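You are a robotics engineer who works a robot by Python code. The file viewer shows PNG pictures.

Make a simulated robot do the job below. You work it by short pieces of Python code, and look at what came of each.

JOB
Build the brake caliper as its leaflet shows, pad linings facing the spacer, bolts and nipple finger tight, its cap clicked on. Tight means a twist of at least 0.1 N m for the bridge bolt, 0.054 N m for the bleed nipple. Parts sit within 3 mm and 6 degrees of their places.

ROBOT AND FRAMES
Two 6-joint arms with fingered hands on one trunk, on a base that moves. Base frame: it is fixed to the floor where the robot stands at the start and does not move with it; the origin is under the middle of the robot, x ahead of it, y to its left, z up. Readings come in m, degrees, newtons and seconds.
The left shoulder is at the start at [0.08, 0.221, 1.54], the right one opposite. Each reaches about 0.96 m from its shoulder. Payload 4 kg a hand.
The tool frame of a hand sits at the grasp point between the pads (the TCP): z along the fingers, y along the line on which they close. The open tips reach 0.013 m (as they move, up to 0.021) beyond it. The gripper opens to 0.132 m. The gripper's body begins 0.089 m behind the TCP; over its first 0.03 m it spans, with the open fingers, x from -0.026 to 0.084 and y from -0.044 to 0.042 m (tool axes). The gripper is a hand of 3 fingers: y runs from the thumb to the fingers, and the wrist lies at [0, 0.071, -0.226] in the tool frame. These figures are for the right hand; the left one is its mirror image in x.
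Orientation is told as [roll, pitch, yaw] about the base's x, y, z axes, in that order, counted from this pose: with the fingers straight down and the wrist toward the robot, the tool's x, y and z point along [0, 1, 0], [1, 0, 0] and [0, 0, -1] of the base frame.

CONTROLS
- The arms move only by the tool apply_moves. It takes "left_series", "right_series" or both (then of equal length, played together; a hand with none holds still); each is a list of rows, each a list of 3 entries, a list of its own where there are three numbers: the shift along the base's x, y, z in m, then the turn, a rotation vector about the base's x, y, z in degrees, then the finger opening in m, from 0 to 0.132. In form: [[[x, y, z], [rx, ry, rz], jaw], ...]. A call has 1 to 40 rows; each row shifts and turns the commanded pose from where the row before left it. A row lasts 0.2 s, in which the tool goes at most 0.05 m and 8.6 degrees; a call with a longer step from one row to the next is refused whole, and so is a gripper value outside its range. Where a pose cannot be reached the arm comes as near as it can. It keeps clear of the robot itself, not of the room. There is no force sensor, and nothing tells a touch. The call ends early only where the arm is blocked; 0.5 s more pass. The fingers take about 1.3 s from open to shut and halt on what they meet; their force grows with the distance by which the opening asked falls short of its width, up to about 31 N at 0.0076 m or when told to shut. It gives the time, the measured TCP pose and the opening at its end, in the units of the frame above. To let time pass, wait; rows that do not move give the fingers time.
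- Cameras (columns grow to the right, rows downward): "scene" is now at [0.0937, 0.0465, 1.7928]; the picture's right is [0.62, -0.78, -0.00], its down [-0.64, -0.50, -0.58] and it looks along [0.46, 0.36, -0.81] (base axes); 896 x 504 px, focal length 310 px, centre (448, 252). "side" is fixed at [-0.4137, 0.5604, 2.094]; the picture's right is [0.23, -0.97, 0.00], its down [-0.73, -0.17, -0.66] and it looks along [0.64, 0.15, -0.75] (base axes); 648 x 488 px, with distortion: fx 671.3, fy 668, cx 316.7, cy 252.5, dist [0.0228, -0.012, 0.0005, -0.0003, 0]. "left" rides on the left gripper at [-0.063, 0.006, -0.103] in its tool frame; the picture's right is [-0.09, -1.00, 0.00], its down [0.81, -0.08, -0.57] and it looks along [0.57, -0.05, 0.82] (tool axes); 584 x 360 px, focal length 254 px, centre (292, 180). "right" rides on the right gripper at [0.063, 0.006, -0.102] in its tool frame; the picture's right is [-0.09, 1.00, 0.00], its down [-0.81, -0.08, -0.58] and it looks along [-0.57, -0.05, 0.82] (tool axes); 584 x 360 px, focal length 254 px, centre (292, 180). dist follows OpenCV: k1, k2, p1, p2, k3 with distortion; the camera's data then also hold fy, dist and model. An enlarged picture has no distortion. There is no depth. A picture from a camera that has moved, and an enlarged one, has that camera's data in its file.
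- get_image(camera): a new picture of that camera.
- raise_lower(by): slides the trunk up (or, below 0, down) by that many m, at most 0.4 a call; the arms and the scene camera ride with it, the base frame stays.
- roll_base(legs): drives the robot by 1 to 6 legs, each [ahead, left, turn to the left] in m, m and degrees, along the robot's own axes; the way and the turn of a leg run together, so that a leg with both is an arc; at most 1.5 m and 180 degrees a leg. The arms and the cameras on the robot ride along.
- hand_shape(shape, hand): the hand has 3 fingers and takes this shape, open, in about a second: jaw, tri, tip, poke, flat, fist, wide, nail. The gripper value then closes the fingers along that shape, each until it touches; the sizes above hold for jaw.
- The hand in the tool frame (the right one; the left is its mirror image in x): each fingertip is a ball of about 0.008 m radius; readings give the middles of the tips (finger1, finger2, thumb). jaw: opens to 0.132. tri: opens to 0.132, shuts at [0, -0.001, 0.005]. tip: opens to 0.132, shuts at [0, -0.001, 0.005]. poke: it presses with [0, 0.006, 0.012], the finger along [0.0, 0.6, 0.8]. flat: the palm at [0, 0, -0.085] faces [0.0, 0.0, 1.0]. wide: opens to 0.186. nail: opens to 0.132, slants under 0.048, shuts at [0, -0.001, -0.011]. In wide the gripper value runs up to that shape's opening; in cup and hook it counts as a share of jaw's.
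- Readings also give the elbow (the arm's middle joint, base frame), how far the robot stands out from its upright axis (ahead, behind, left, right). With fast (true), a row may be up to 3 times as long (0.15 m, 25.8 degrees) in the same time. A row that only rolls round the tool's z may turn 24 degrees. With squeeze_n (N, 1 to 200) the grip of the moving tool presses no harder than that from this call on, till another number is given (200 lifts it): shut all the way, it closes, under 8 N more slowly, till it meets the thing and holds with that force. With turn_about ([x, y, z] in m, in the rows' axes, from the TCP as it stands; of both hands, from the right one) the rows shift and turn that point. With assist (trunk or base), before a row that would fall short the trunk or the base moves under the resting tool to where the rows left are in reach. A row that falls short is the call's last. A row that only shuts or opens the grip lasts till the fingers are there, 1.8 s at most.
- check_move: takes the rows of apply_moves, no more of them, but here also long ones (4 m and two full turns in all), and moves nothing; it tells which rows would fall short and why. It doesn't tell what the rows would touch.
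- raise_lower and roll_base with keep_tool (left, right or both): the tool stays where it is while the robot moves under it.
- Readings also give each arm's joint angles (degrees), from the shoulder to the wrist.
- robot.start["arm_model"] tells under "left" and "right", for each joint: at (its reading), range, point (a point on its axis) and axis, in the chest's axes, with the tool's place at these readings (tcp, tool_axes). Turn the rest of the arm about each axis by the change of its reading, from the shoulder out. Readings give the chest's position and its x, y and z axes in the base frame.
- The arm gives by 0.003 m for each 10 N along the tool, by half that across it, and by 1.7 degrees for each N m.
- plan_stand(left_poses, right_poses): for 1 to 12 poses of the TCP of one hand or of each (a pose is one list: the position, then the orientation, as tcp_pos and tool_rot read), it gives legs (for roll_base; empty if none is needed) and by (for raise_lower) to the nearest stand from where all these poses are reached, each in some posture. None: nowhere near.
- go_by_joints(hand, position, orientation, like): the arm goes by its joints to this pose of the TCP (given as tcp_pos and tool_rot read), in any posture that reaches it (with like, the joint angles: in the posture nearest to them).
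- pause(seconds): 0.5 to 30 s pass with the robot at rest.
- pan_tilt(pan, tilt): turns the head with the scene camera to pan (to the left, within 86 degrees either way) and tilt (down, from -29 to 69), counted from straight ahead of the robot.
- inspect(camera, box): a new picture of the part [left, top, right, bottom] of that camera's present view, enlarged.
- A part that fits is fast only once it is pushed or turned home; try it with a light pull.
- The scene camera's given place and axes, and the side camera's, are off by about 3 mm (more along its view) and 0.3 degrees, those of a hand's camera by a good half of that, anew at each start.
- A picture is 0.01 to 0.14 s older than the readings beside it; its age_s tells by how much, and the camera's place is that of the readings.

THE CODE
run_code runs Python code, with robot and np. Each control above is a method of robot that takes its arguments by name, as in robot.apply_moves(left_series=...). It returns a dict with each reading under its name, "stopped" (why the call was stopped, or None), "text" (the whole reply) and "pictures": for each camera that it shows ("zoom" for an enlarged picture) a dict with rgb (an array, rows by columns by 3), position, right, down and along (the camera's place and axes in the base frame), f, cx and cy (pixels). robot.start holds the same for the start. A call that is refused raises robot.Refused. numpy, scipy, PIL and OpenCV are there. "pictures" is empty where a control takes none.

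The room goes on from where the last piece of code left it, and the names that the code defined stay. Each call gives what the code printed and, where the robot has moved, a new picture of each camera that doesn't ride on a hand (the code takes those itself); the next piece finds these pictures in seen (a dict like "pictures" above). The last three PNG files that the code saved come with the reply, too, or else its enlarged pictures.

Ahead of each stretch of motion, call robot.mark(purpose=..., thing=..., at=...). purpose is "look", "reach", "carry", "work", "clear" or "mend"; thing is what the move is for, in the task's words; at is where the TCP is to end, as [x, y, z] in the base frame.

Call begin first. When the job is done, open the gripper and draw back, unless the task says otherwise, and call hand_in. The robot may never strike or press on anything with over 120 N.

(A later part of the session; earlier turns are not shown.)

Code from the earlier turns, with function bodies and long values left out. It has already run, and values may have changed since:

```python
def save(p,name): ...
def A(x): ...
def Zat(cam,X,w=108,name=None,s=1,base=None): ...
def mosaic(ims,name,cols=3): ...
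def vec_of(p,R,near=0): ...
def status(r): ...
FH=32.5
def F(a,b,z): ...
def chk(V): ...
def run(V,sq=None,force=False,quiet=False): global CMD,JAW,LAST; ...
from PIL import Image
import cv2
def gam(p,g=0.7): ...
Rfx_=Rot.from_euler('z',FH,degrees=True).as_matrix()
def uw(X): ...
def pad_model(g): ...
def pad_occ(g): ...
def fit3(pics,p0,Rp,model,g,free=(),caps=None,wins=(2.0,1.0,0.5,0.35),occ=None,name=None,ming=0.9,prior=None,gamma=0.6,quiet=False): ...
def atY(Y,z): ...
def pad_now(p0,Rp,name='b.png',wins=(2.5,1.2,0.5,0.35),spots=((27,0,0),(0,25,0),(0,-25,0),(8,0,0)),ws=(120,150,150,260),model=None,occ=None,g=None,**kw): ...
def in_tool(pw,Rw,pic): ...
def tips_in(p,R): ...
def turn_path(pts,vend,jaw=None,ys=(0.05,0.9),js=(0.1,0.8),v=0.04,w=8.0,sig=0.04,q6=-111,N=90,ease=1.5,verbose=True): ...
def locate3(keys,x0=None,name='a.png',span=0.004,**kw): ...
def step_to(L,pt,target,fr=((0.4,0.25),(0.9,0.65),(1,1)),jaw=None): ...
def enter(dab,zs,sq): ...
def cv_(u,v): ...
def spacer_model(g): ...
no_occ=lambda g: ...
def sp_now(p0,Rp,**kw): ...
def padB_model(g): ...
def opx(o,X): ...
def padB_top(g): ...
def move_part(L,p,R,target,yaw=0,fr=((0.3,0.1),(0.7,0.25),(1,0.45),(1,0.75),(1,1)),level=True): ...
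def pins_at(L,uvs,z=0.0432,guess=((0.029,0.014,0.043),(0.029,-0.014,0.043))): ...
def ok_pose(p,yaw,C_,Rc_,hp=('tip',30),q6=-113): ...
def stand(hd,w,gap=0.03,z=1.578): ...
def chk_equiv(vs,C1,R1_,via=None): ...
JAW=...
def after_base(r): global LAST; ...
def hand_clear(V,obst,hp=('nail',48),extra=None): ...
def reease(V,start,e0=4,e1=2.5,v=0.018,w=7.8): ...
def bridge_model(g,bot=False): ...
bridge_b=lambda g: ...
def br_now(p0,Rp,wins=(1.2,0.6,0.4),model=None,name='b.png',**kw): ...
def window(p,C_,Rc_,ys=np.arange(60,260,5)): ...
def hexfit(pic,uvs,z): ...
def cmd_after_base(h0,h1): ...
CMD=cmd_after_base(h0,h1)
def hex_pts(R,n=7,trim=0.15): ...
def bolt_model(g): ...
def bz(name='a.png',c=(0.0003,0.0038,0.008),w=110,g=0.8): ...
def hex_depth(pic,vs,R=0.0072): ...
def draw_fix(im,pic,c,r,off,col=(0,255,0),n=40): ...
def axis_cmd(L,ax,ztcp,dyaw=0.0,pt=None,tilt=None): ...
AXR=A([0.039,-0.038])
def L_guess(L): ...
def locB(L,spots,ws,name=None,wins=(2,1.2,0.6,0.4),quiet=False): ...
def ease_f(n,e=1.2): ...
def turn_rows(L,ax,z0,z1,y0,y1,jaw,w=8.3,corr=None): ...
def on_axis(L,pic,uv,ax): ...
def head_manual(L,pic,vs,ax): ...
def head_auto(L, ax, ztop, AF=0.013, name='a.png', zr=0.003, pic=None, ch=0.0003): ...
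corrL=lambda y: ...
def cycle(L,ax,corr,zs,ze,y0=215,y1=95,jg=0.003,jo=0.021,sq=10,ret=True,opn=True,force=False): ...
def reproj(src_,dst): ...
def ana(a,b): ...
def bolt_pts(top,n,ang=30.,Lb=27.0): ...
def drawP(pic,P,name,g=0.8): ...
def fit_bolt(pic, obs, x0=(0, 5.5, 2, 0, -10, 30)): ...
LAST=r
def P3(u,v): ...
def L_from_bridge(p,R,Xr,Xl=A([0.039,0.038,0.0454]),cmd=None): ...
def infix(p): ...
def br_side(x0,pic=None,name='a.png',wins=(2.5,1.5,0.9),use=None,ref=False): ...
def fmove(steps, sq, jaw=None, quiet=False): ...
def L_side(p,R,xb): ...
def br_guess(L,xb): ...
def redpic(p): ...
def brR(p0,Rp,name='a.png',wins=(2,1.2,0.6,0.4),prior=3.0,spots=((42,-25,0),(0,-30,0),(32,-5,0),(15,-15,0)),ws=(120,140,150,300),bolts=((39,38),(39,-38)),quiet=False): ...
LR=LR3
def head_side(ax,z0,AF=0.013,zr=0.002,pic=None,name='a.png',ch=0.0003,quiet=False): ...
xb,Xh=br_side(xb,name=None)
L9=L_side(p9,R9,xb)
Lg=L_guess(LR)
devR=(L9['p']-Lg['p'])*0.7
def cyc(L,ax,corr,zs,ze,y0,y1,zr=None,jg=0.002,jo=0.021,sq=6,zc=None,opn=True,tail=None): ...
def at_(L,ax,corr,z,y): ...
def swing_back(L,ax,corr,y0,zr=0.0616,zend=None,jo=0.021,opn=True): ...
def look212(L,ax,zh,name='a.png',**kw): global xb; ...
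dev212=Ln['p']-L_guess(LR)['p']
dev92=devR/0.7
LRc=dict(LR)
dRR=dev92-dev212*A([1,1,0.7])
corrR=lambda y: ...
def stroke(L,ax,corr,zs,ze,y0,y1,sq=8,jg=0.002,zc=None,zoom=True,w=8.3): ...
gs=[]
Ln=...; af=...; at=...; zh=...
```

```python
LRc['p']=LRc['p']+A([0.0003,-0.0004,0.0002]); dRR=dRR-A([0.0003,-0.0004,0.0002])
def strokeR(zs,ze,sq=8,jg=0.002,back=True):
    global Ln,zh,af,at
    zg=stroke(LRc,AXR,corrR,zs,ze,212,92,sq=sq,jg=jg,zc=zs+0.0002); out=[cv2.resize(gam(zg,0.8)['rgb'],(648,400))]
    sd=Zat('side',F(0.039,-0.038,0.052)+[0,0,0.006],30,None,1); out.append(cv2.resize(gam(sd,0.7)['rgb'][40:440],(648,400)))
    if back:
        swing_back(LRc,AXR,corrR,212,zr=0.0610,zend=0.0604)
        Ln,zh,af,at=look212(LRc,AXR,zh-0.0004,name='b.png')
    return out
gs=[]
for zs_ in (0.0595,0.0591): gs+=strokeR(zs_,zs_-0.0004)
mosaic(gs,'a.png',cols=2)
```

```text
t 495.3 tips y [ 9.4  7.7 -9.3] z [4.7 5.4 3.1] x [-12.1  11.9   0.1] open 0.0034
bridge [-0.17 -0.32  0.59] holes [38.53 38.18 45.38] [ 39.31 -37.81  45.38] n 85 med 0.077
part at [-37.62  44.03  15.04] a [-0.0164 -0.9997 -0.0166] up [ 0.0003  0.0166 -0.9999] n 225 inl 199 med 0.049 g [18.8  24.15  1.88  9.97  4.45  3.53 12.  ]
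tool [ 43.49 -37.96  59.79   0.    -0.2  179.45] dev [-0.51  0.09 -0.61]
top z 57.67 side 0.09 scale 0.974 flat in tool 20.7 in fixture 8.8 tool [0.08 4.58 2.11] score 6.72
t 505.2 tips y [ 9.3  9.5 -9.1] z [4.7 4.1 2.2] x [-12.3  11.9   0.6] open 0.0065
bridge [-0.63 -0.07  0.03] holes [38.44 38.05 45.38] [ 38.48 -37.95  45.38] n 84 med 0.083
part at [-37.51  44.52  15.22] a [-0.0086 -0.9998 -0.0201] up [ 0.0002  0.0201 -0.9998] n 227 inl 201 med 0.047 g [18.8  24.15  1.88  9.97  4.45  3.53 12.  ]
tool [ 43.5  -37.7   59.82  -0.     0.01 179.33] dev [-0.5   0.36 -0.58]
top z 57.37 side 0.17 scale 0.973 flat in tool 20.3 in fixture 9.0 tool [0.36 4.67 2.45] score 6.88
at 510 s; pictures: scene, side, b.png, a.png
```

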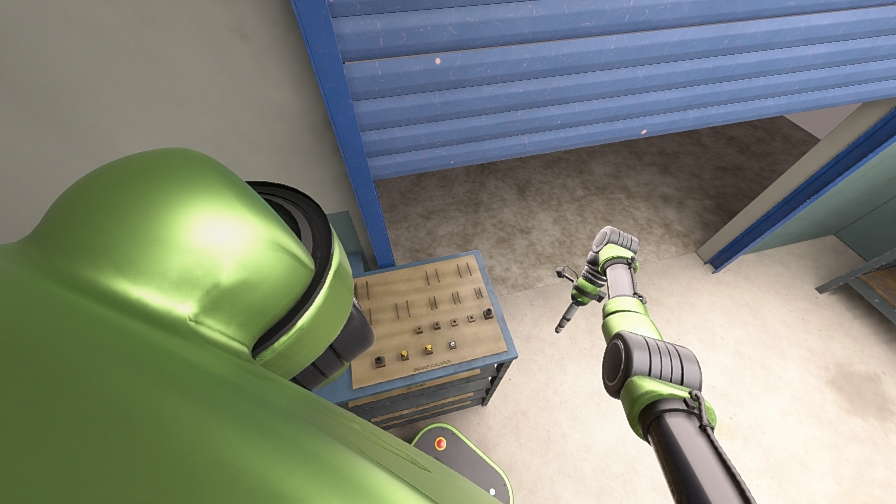

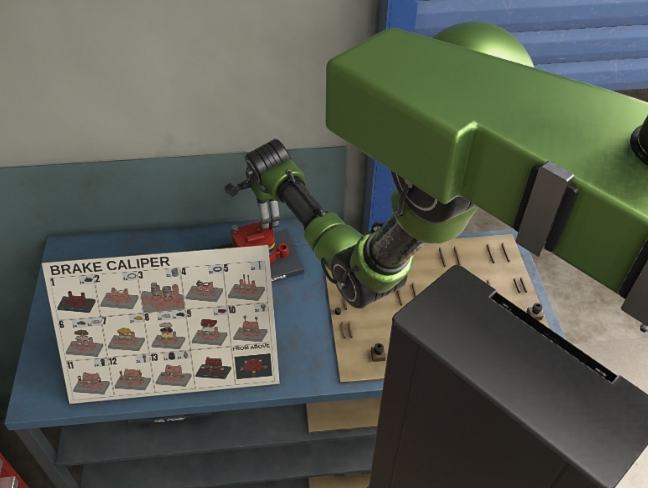

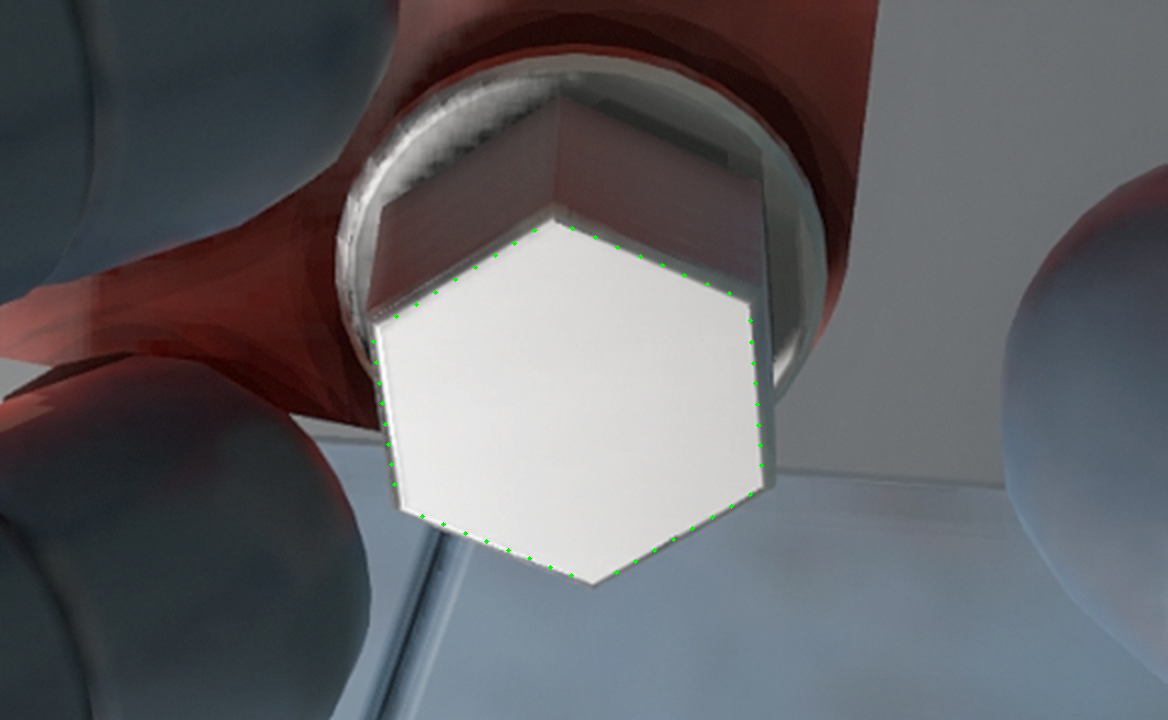

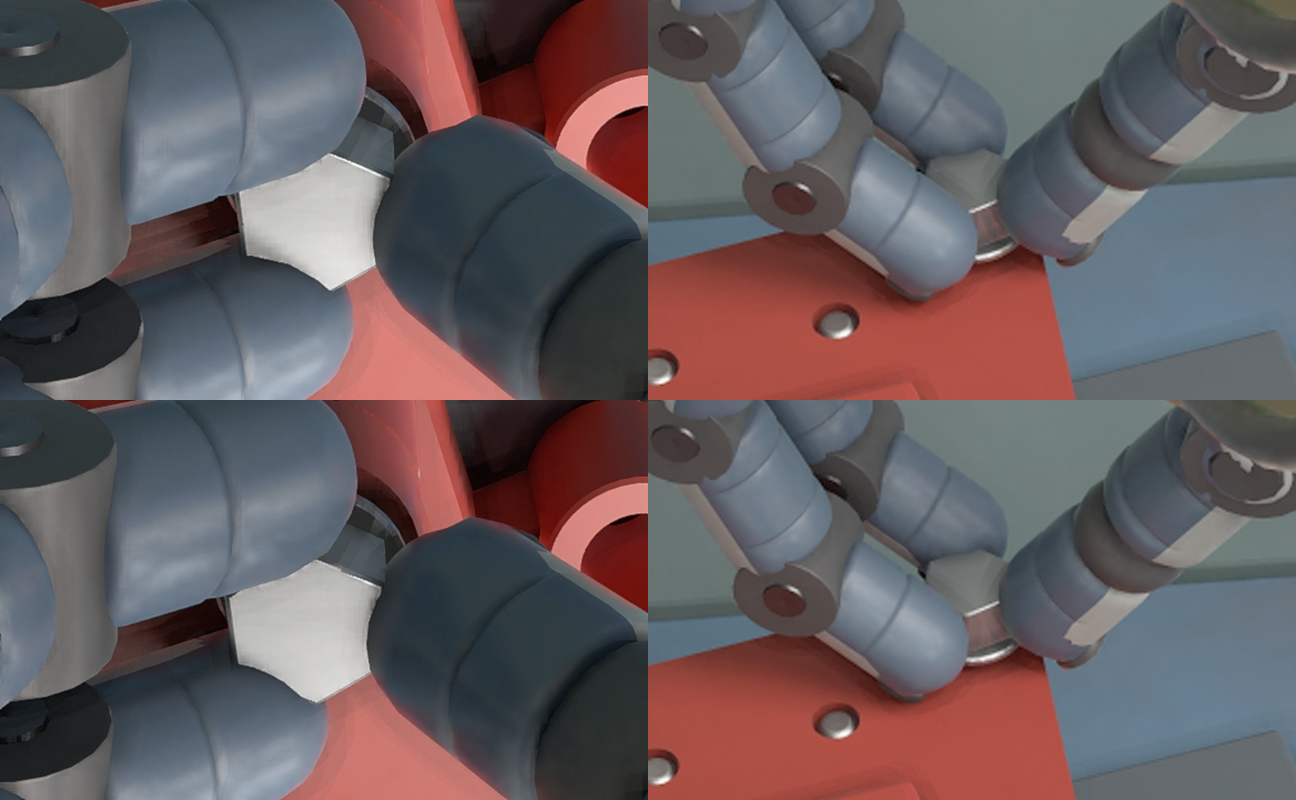

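```python
gs=[]
for zs_ in (0.0589,0.0587): gs+=strokeR(zs_,zs_-0.0005)
mosaic(gs,'a.png',cols=2)
```

```text
t 514.5 tips y [10.   8.5 -9.2] z [4.2 2.5 2.7] x [-12.2  11.5  -0.2] open 0.0101
bridge [-0.5  -0.34  0.29] holes [38.41 37.95 45.38] [ 38.79 -38.05  45.38] n 84 med 0.095
part at [-37.23  44.78  14.75] a [-0.0102 -0.9998 -0.0199] up [ 0.0003  0.0199 -0.9998] n 228 inl 195 med 0.042 g [18.8  24.15  1.88  9.97  4.45  3.53 12.  ]
tool [ 44.01 -37.56  59.36  -0.    -0.01 179.51] dev [ 0.01  0.5  -1.04]
top z 56.89 side 0.19 scale 0.973 flat in tool 19.0 in fixture 10.5 tool [0.49 5.2  2.48] score 6.88
t 523.5 tips y [ 8.3  8.  -9.5] z [3.  3.3 2.1] x [-11.2  11.8  -0.4] open 0.0078
bridge [-1.03 -0.41  0.  ] holes [38.06 37.69 45.38] [ 38.07 -38.31  45.38] n 78 med 0.091
part at [-37.    45.57  14.97] a [-0.0084 -0.9998 -0.0199] up [ 0.0001  0.0199 -0.9998] n 227 inl 202 med 0.045 g [18.8  24.15  1.88  9.97  4.45  3.53 12.  ]
tool [ 44.16 -37.55  59.57   0.    -0.01 179.33] dev [ 0.16  0.51 -0.83]
top z 56.56 side 0.23 scale 0.973 flat in tool 14.1 in fixture 15.2 tool [0.52 5.38 3.01] score 6.86
at 528 s; pictures: scene, side, b.png, a.png
```

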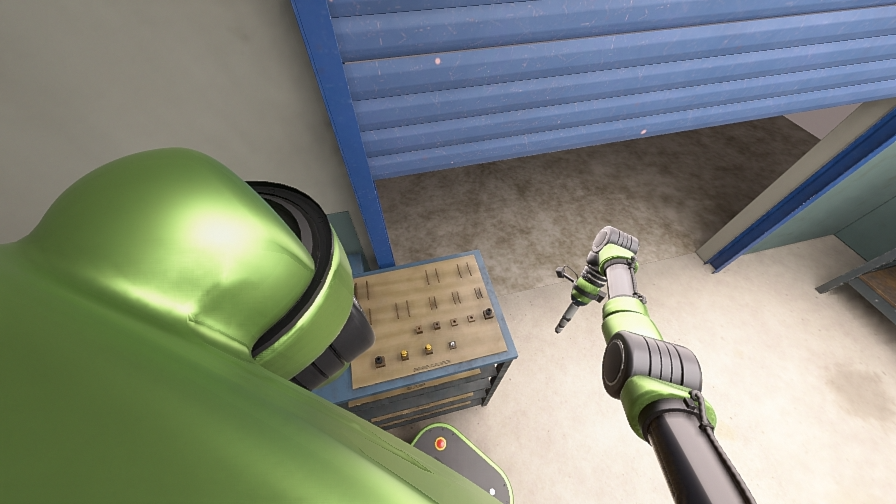

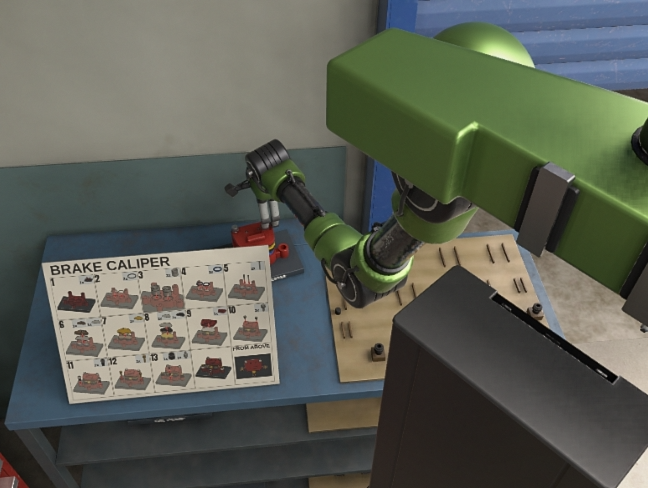

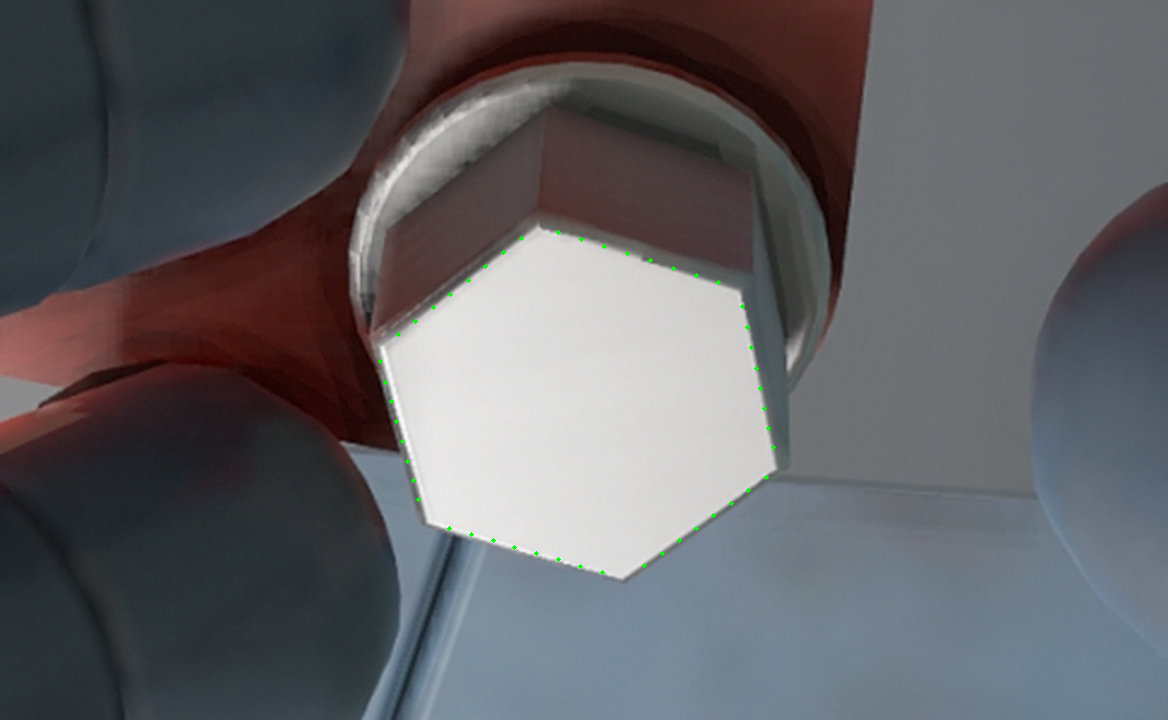

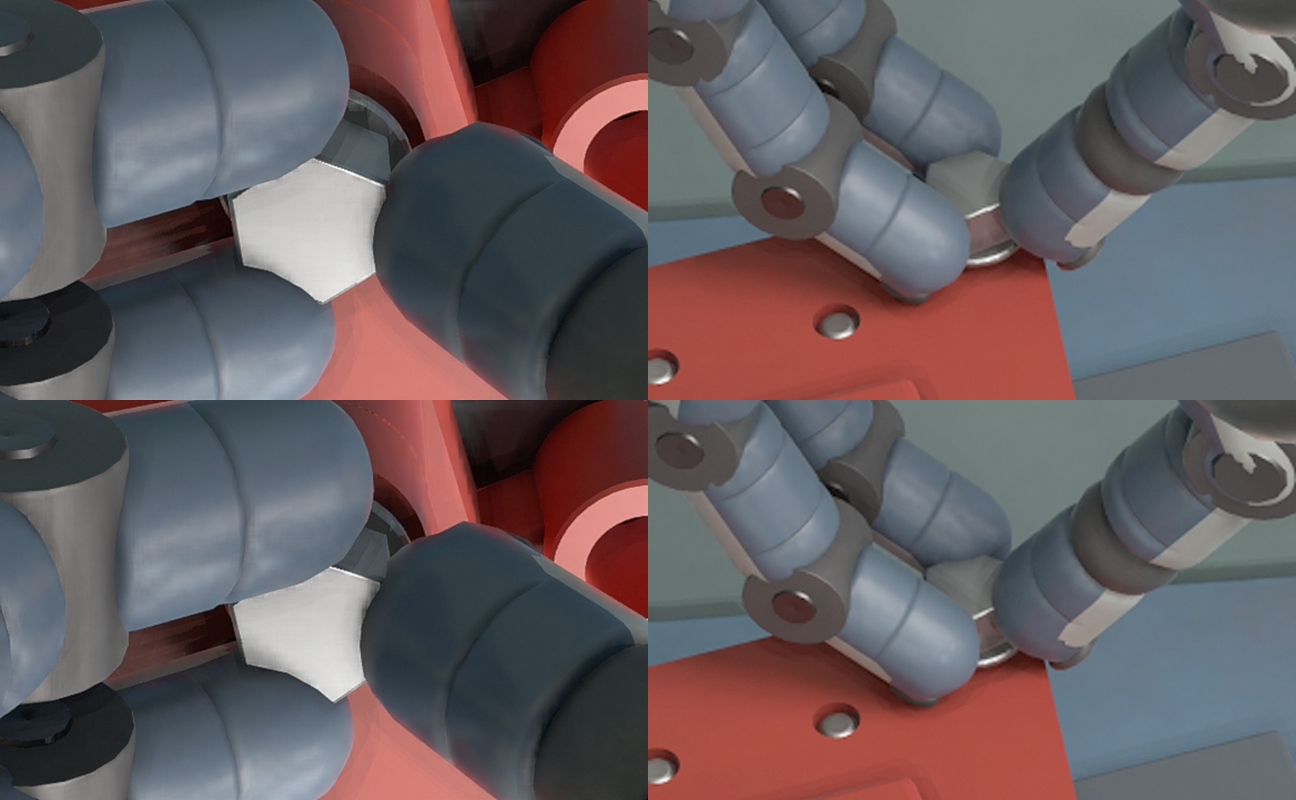

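```python
LRc['p']=LRc['p']+A([0.0,0.0003,0.0]); dRR=dRR-A([0.0,0.0003,0.0])
gs=[]
for zs_ in (0.0581,0.0576): gs+=strokeR(zs_,zs_-0.0007)
mosaic(gs,'a.png',cols=2)
```

```text
t 532.4 tips y [11.2  9.4 -9. ] z [3.2 3.4 1.6] x [-12.1  11.9   0.1] open 0.009
bridge [-1.02 -0.6  -0.01] holes [38.08 37.5  45.38] [ 38.06 -38.5   45.38] n 97 med 0.132
part at [-37.65  45.48  13.16] a [-0.0068 -0.9998 -0.0199] up [ 0.0002  0.0199 -0.9998] n 235 inl 208 med 0.043 g [18.8  24.15  1.88  9.97  4.45  3.53 12.  ]
tool [ 44.11 -38.32  57.77  -0.    -0.01 179.4 ] dev [ 0.11 -0.26 -2.63]
top z 56.16 side 0.31 scale 0.971 flat in tool 17.2 in fixture 12.2 tool [-0.27  5.42  1.61] score 6.95
t 541.6 tips y [  9.6   9.  -10.4] z [3.  3.4 1.8] x [-12.1  11.7   0.5] open 0.0132
bridge [-0.93 -0.69  0.08] holes [38.11 37.46 45.38] [ 38.22 -38.54  45.38] n 97 med 0.13
part at [-37.63  45.    12.69] a [-0.0084 -0.9998 -0.0198] up [ 0.0003  0.0198 -0.9998] n 240 inl 213 med 0.043 g [18.8  24.15  1.88  9.97  4.45  3.53 12.  ]
tool [ 43.72 -38.39  57.3   -0.01  -0.01 179.4 ] dev [-0.28 -0.33 -3.1 ]
top z 55.75 side 0.25 scale 0.973 flat in tool 18.0 in fixture 11.4 tool [-0.34  4.98  1.55] score 7.13
at 546 s; pictures: scene, side, b.png, a.png
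```

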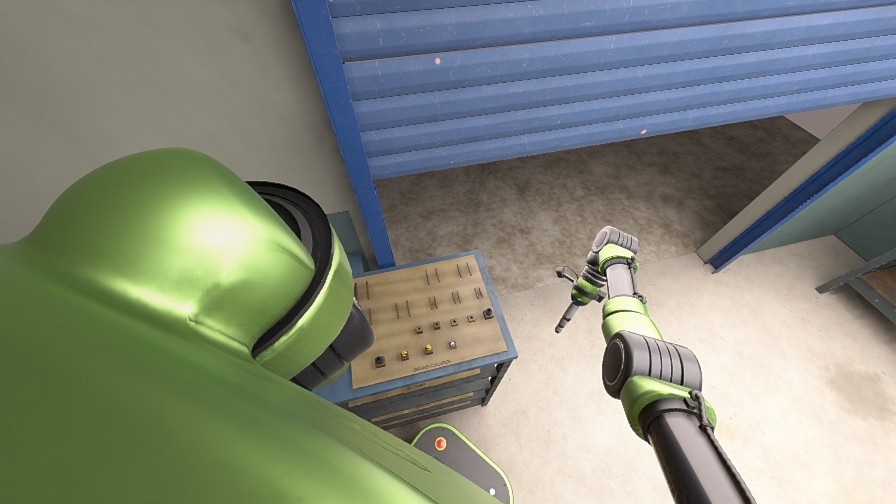

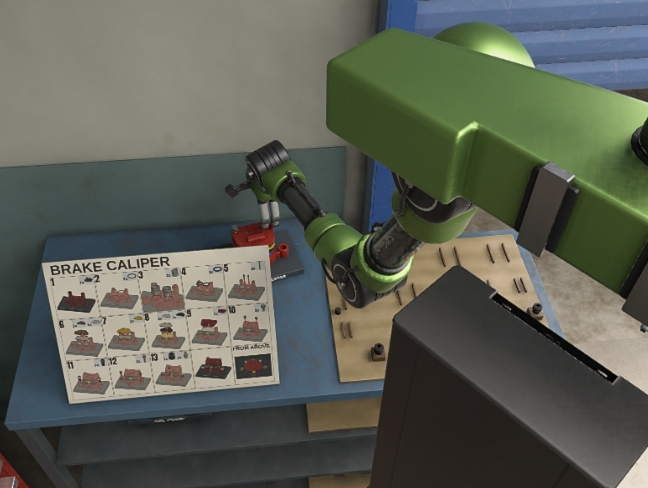

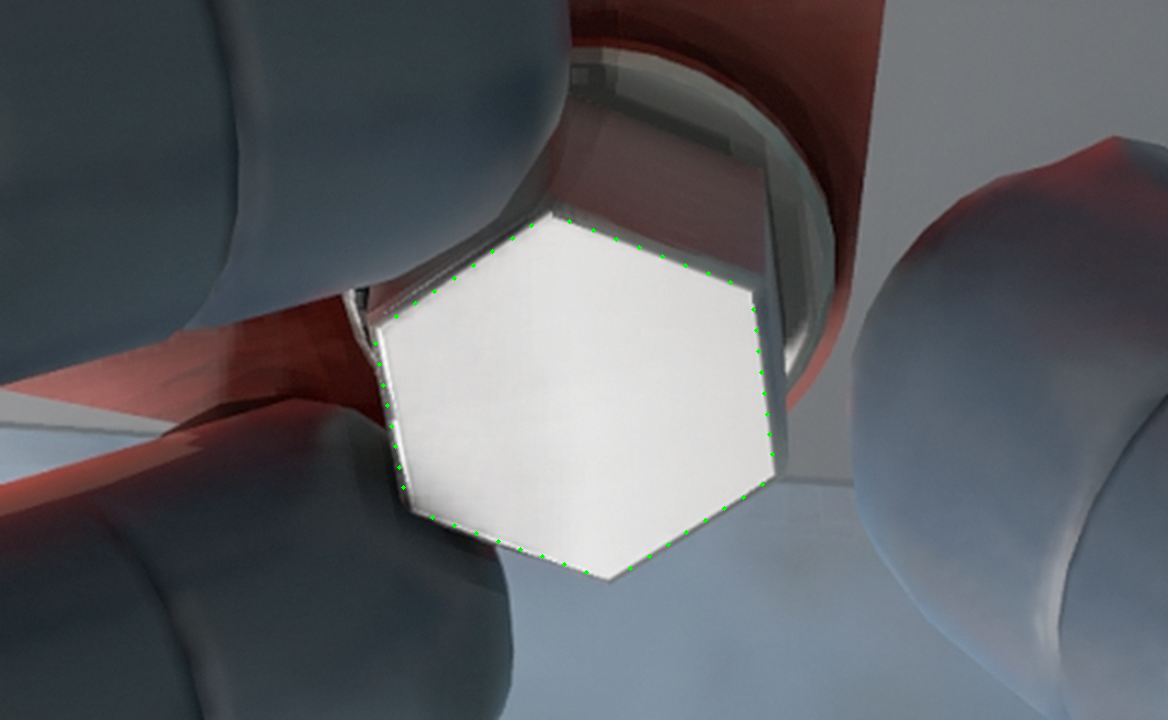

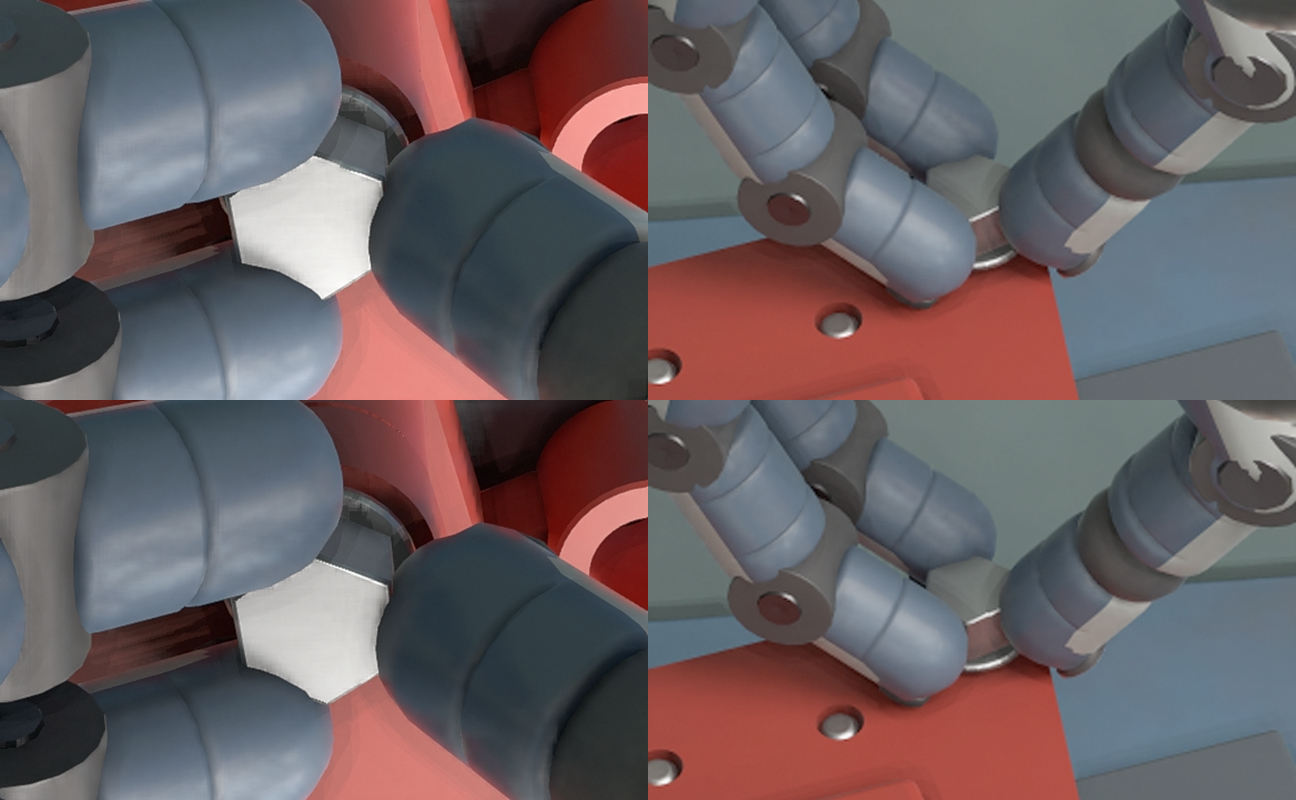

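```python
print(CMD,JAW); print(LAST['text']); print(at_(LRc,AXR,corrR,0.0604,212)); z9=bz('a.png')
```

```text
[  0.6062   0.9236   0.9872   0.2921   0.1226 212.0007] 0.021
time: 545.8
left_tcp_pos: [0.608, 0.9235, 0.9875]
left_tool_rot: [0.1, -0.1, -148.0]
left_opening: 0.0191
left_shape: tri
left_fingertips: [[-0.0115, 0.0134, 0.0032], [0.0125, 0.0134, 0.0027], [0.0003, -0.0142, 0.0024]]
left_joint angles: [78.1, 16.6, 0.0, 77.1, 10.5, -54.8, 163.9]
left_elbow: [0.3027, 0.6408, 1.2305]
right_tcp_pos: [0.5231, 0.0761, 1.0259]
right_tool_rot: [-0.1, 0.2, -32.9]
right_opening: 0.1318
right_shape: jaw
right_fingertips: [[0.0123, 0.0743, 0.0048], [-0.0126, 0.0739, 0.0047], [0.0, -0.0755, 0.0044]]
right_joint angles: [-20.9, 48.6, 0.0, 29.8, 14.7, -115.8, 22.8]
right_elbow: [0.2603, 0.1062, 1.3588]
left joints allow a turn about the tool's z of: [140.0, 0.0]
trunk travel left (down, up): [-0.831, 0.009]
robot x, y, heading: [0.0118, 0.3981, -33.0]
stands out: [0.739, 0.29, 0.822, 0.311]
chest position: [0.0169, 0.3978, 1.5779]
chest axes: [[0.8392, -0.5438, -0.002], [0.5438, 0.8392, -0.0012], [0.0023, -0.0001, 1.0]]
head pan, tilt: [38.4, 54.2]
[  0.6062   0.9236   0.9872   0.2921   0.1226 212.0007]
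at 546 s; pictures: a.png
```

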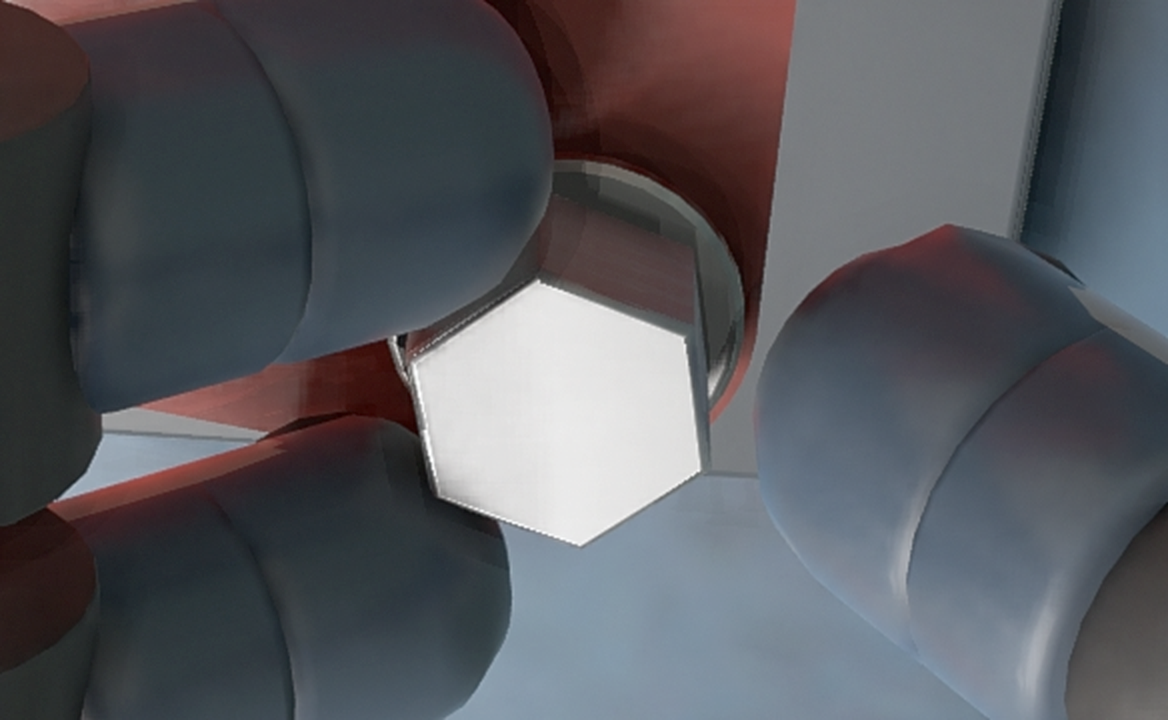

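```python
LRc['p']=LRc['p']+A([-0.0001,-0.0002,-0.0031])
print(at_(LRc,AXR,corrR,0.0573,212)-CMD)
zg=stroke(LRc,AXR,corrR,0.0571,0.0566,212,92,sq=12,jg=0.0,zc=0.0572); save(gam(zg,0.8),'a.png')
sd=Zat('side',F(0.039,-0.038,0.052)+[0,0,0.006],30,None,2); save(gam(sd,0.7),'b.png'); status(LAST)
```

```text
[-0.      0.0002  0.      0.      0.      0.    ]
t 550.7 tips y [10.8  8.3 -9.2] z [4.1 4.8 1.5] x [-12.6  11.7   0. ] open 0.0096
t 550.7 stop None | tcp [0.6033 0.9157 0.9882] tilt [0.2  0.01] yaw 92.5 | meas-cmd mm [ 0.2 -0.9  0.8] [0.24 0.32 0.5 ] | open 0.0096 trunk 1.5779
at 551 s; pictures: scene, side, a.png, b.png
```

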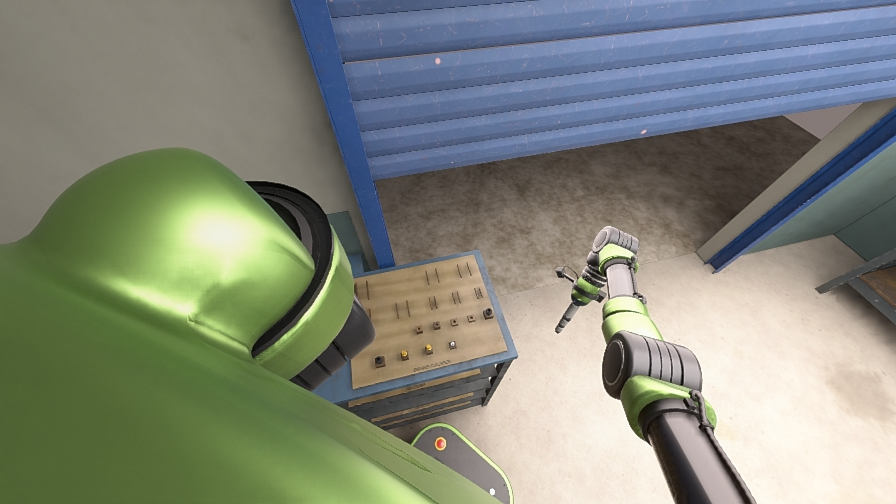

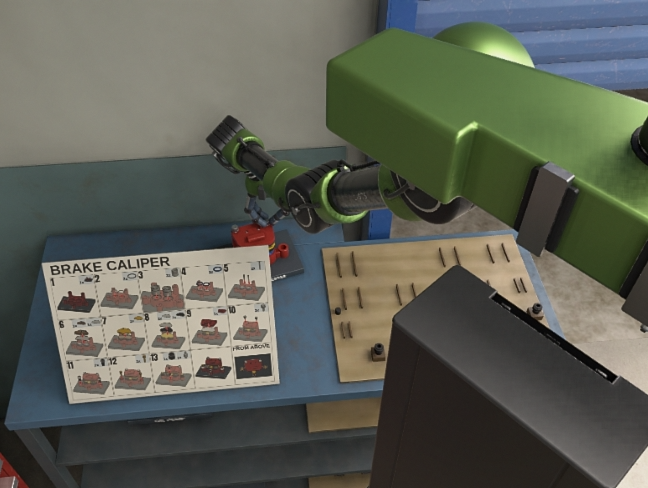

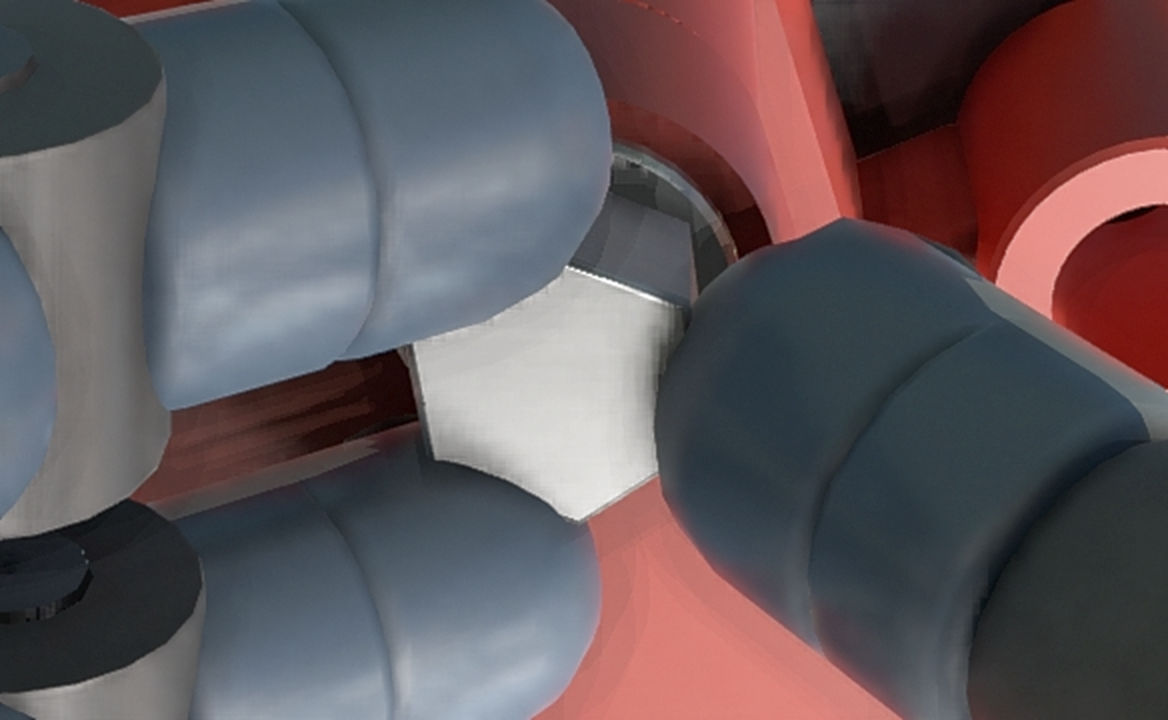

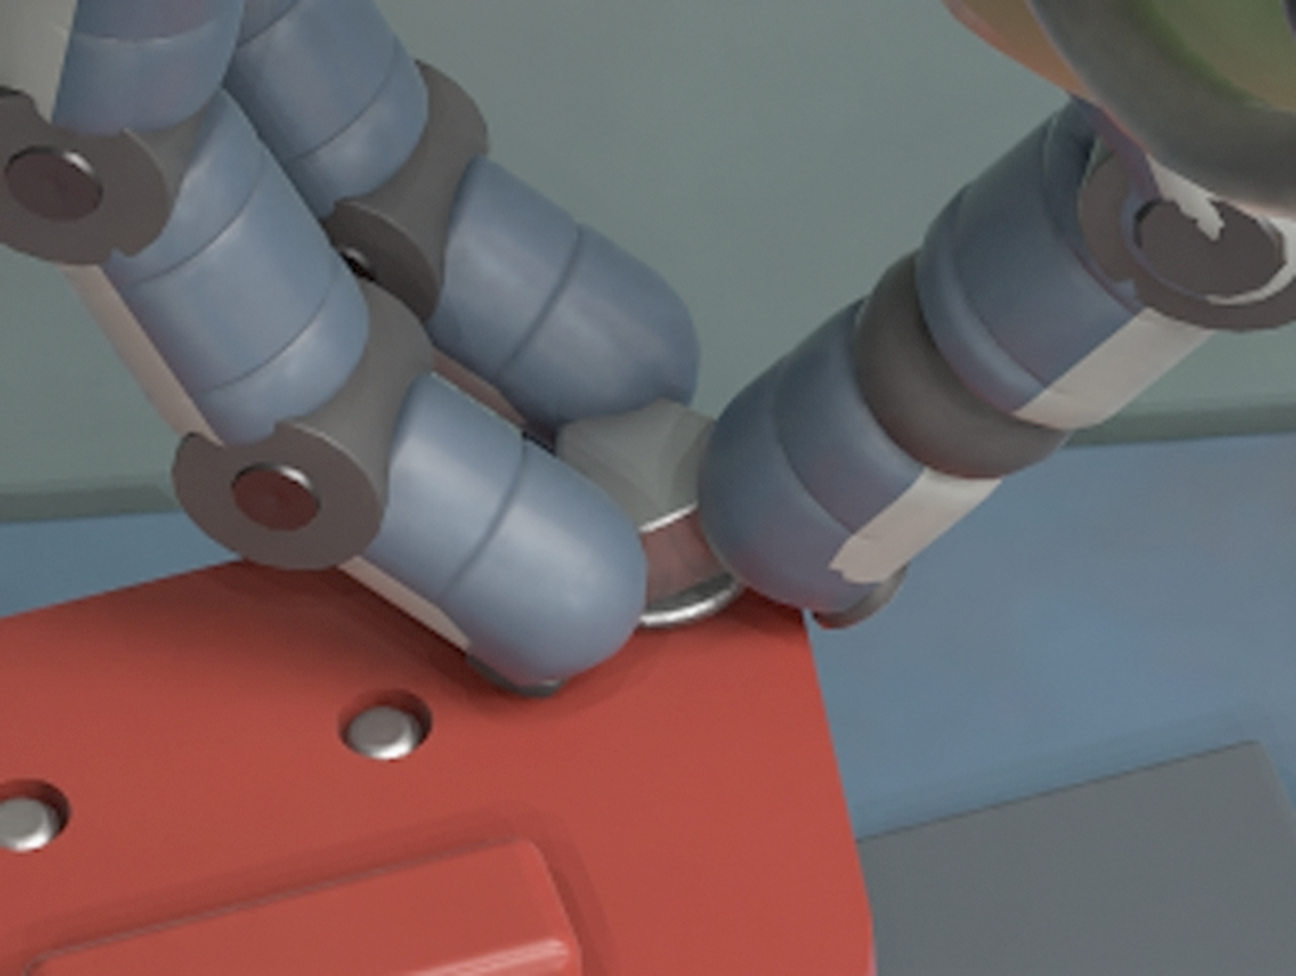

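```python
swing_back(LRc,AXR,corrR,212,zr=0.0600,zend=0.0585); status(LAST); print(LAST['left_fingertips'])
Ln,zh,af,at=look212(LRc,AXR,zh-0.0004,name='b.png')
```

```text
t 555.0 stop None | tcp [0.6072 0.9248 0.9896] tilt [ 0.05 -0.08] yaw 212.1 | meas-cmd mm [1.1 1.  1.2] [-0.24 -0.21  0.1 ] | open 0.0204 trunk 1.5779
[[-0.0124, 0.0174, 0.0054], [0.0122, 0.0183, 0.0041], [-0.0001, -0.0182, 0.0033]]
bridge [-1.01 -0.73  0.09] holes [38.02 37.44 45.38] [ 38.14 -38.56  45.38] n 84 med 0.098
part at [-36.9   46.07  15.08] a [-0.0062 -0.9998 -0.0196] up [ 0.0001  0.0196 -0.9998] n 234 inl 208 med 0.045 g [18.8  24.15  1.88  9.97  4.45  3.53 12.  ]
tool [ 44.8  -37.59  59.69   0.    -0.02 179.54] dev [0.8  0.46 1.19]
top z 55.34 side 0.25 scale 0.971 flat in tool 17.3 in fixture 12.2 tool [0.45 6.04 4.35] score 6.81
at 555 s; pictures: scene, side, b.png
```

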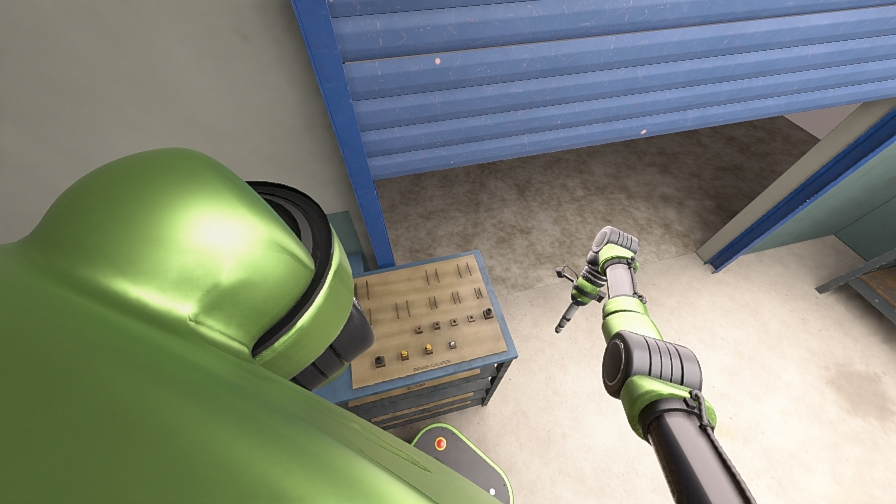

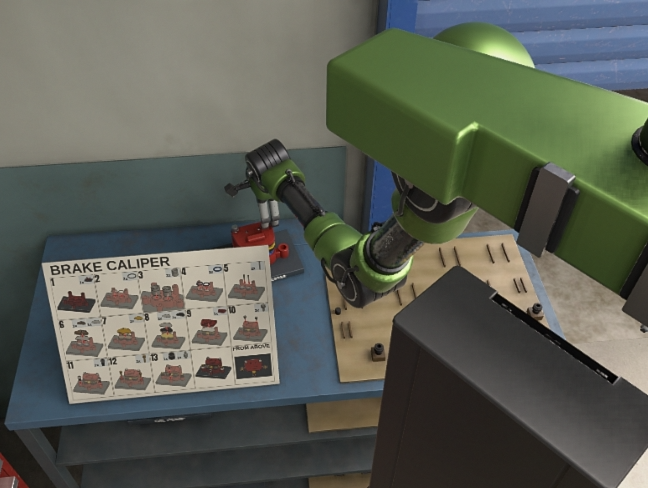

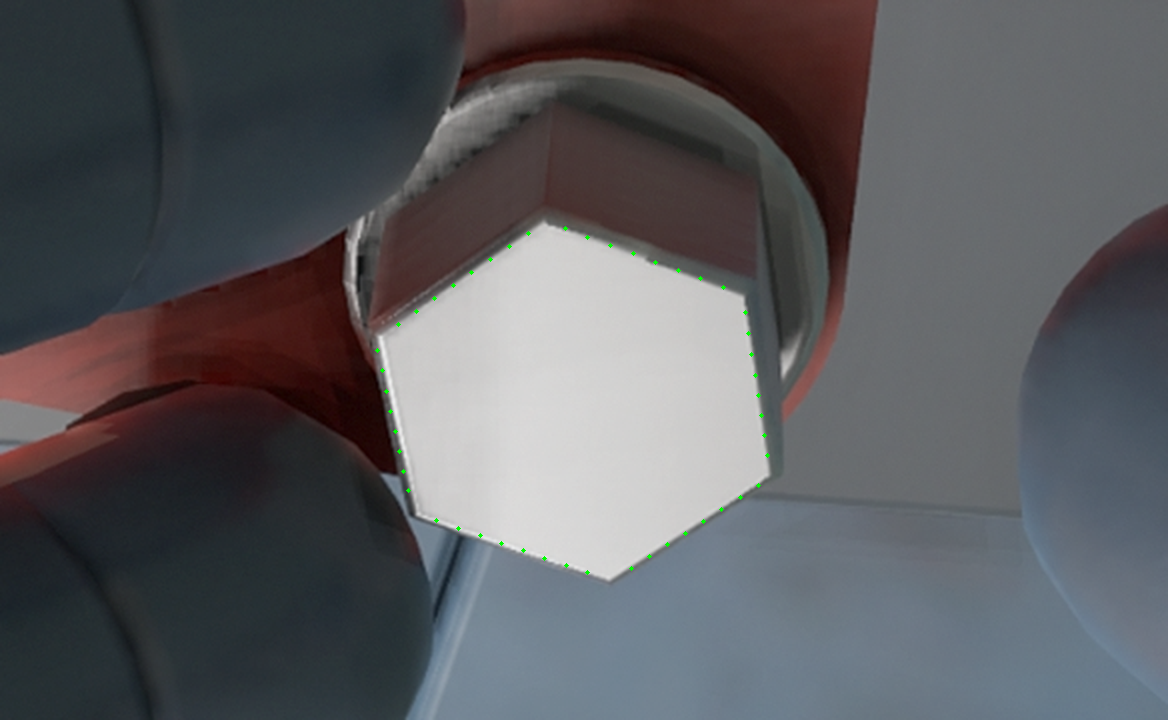

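```python
LRc['p']=LRc['p']+A([0.0004,0.0003,0.0010]); dRR=dRR-A([0.0004,0.0003,0.0])
zg=stroke(LRc,AXR,corrR,0.0569,0.0563,212,92,sq=15,jg=0.0,zc=0.0574); save(gam(zg,0.8),'a.png')
sd=Zat('side',F(0.039,-0.038,0.052)+[0,0,0.006],30,None,2); save(gam(sd,0.7),'b.png'); status(LAST)
```

```text
t 559.8 tips y [11.8  3.6 -9.7] z [4.3 1.9 1.4] x [-11.8  11.6   0.7] open 0.0112
t 559.8 stop None | tcp [0.6028 0.9173 0.9876] tilt [0.1 0. ] yaw 92.8 | meas-cmd mm [-0.3  0.7  1.5] [0.14 0.32 0.8 ] | open 0.0112 trunk 1.5779
at 560 s; pictures: scene, side, a.png, b.png
```

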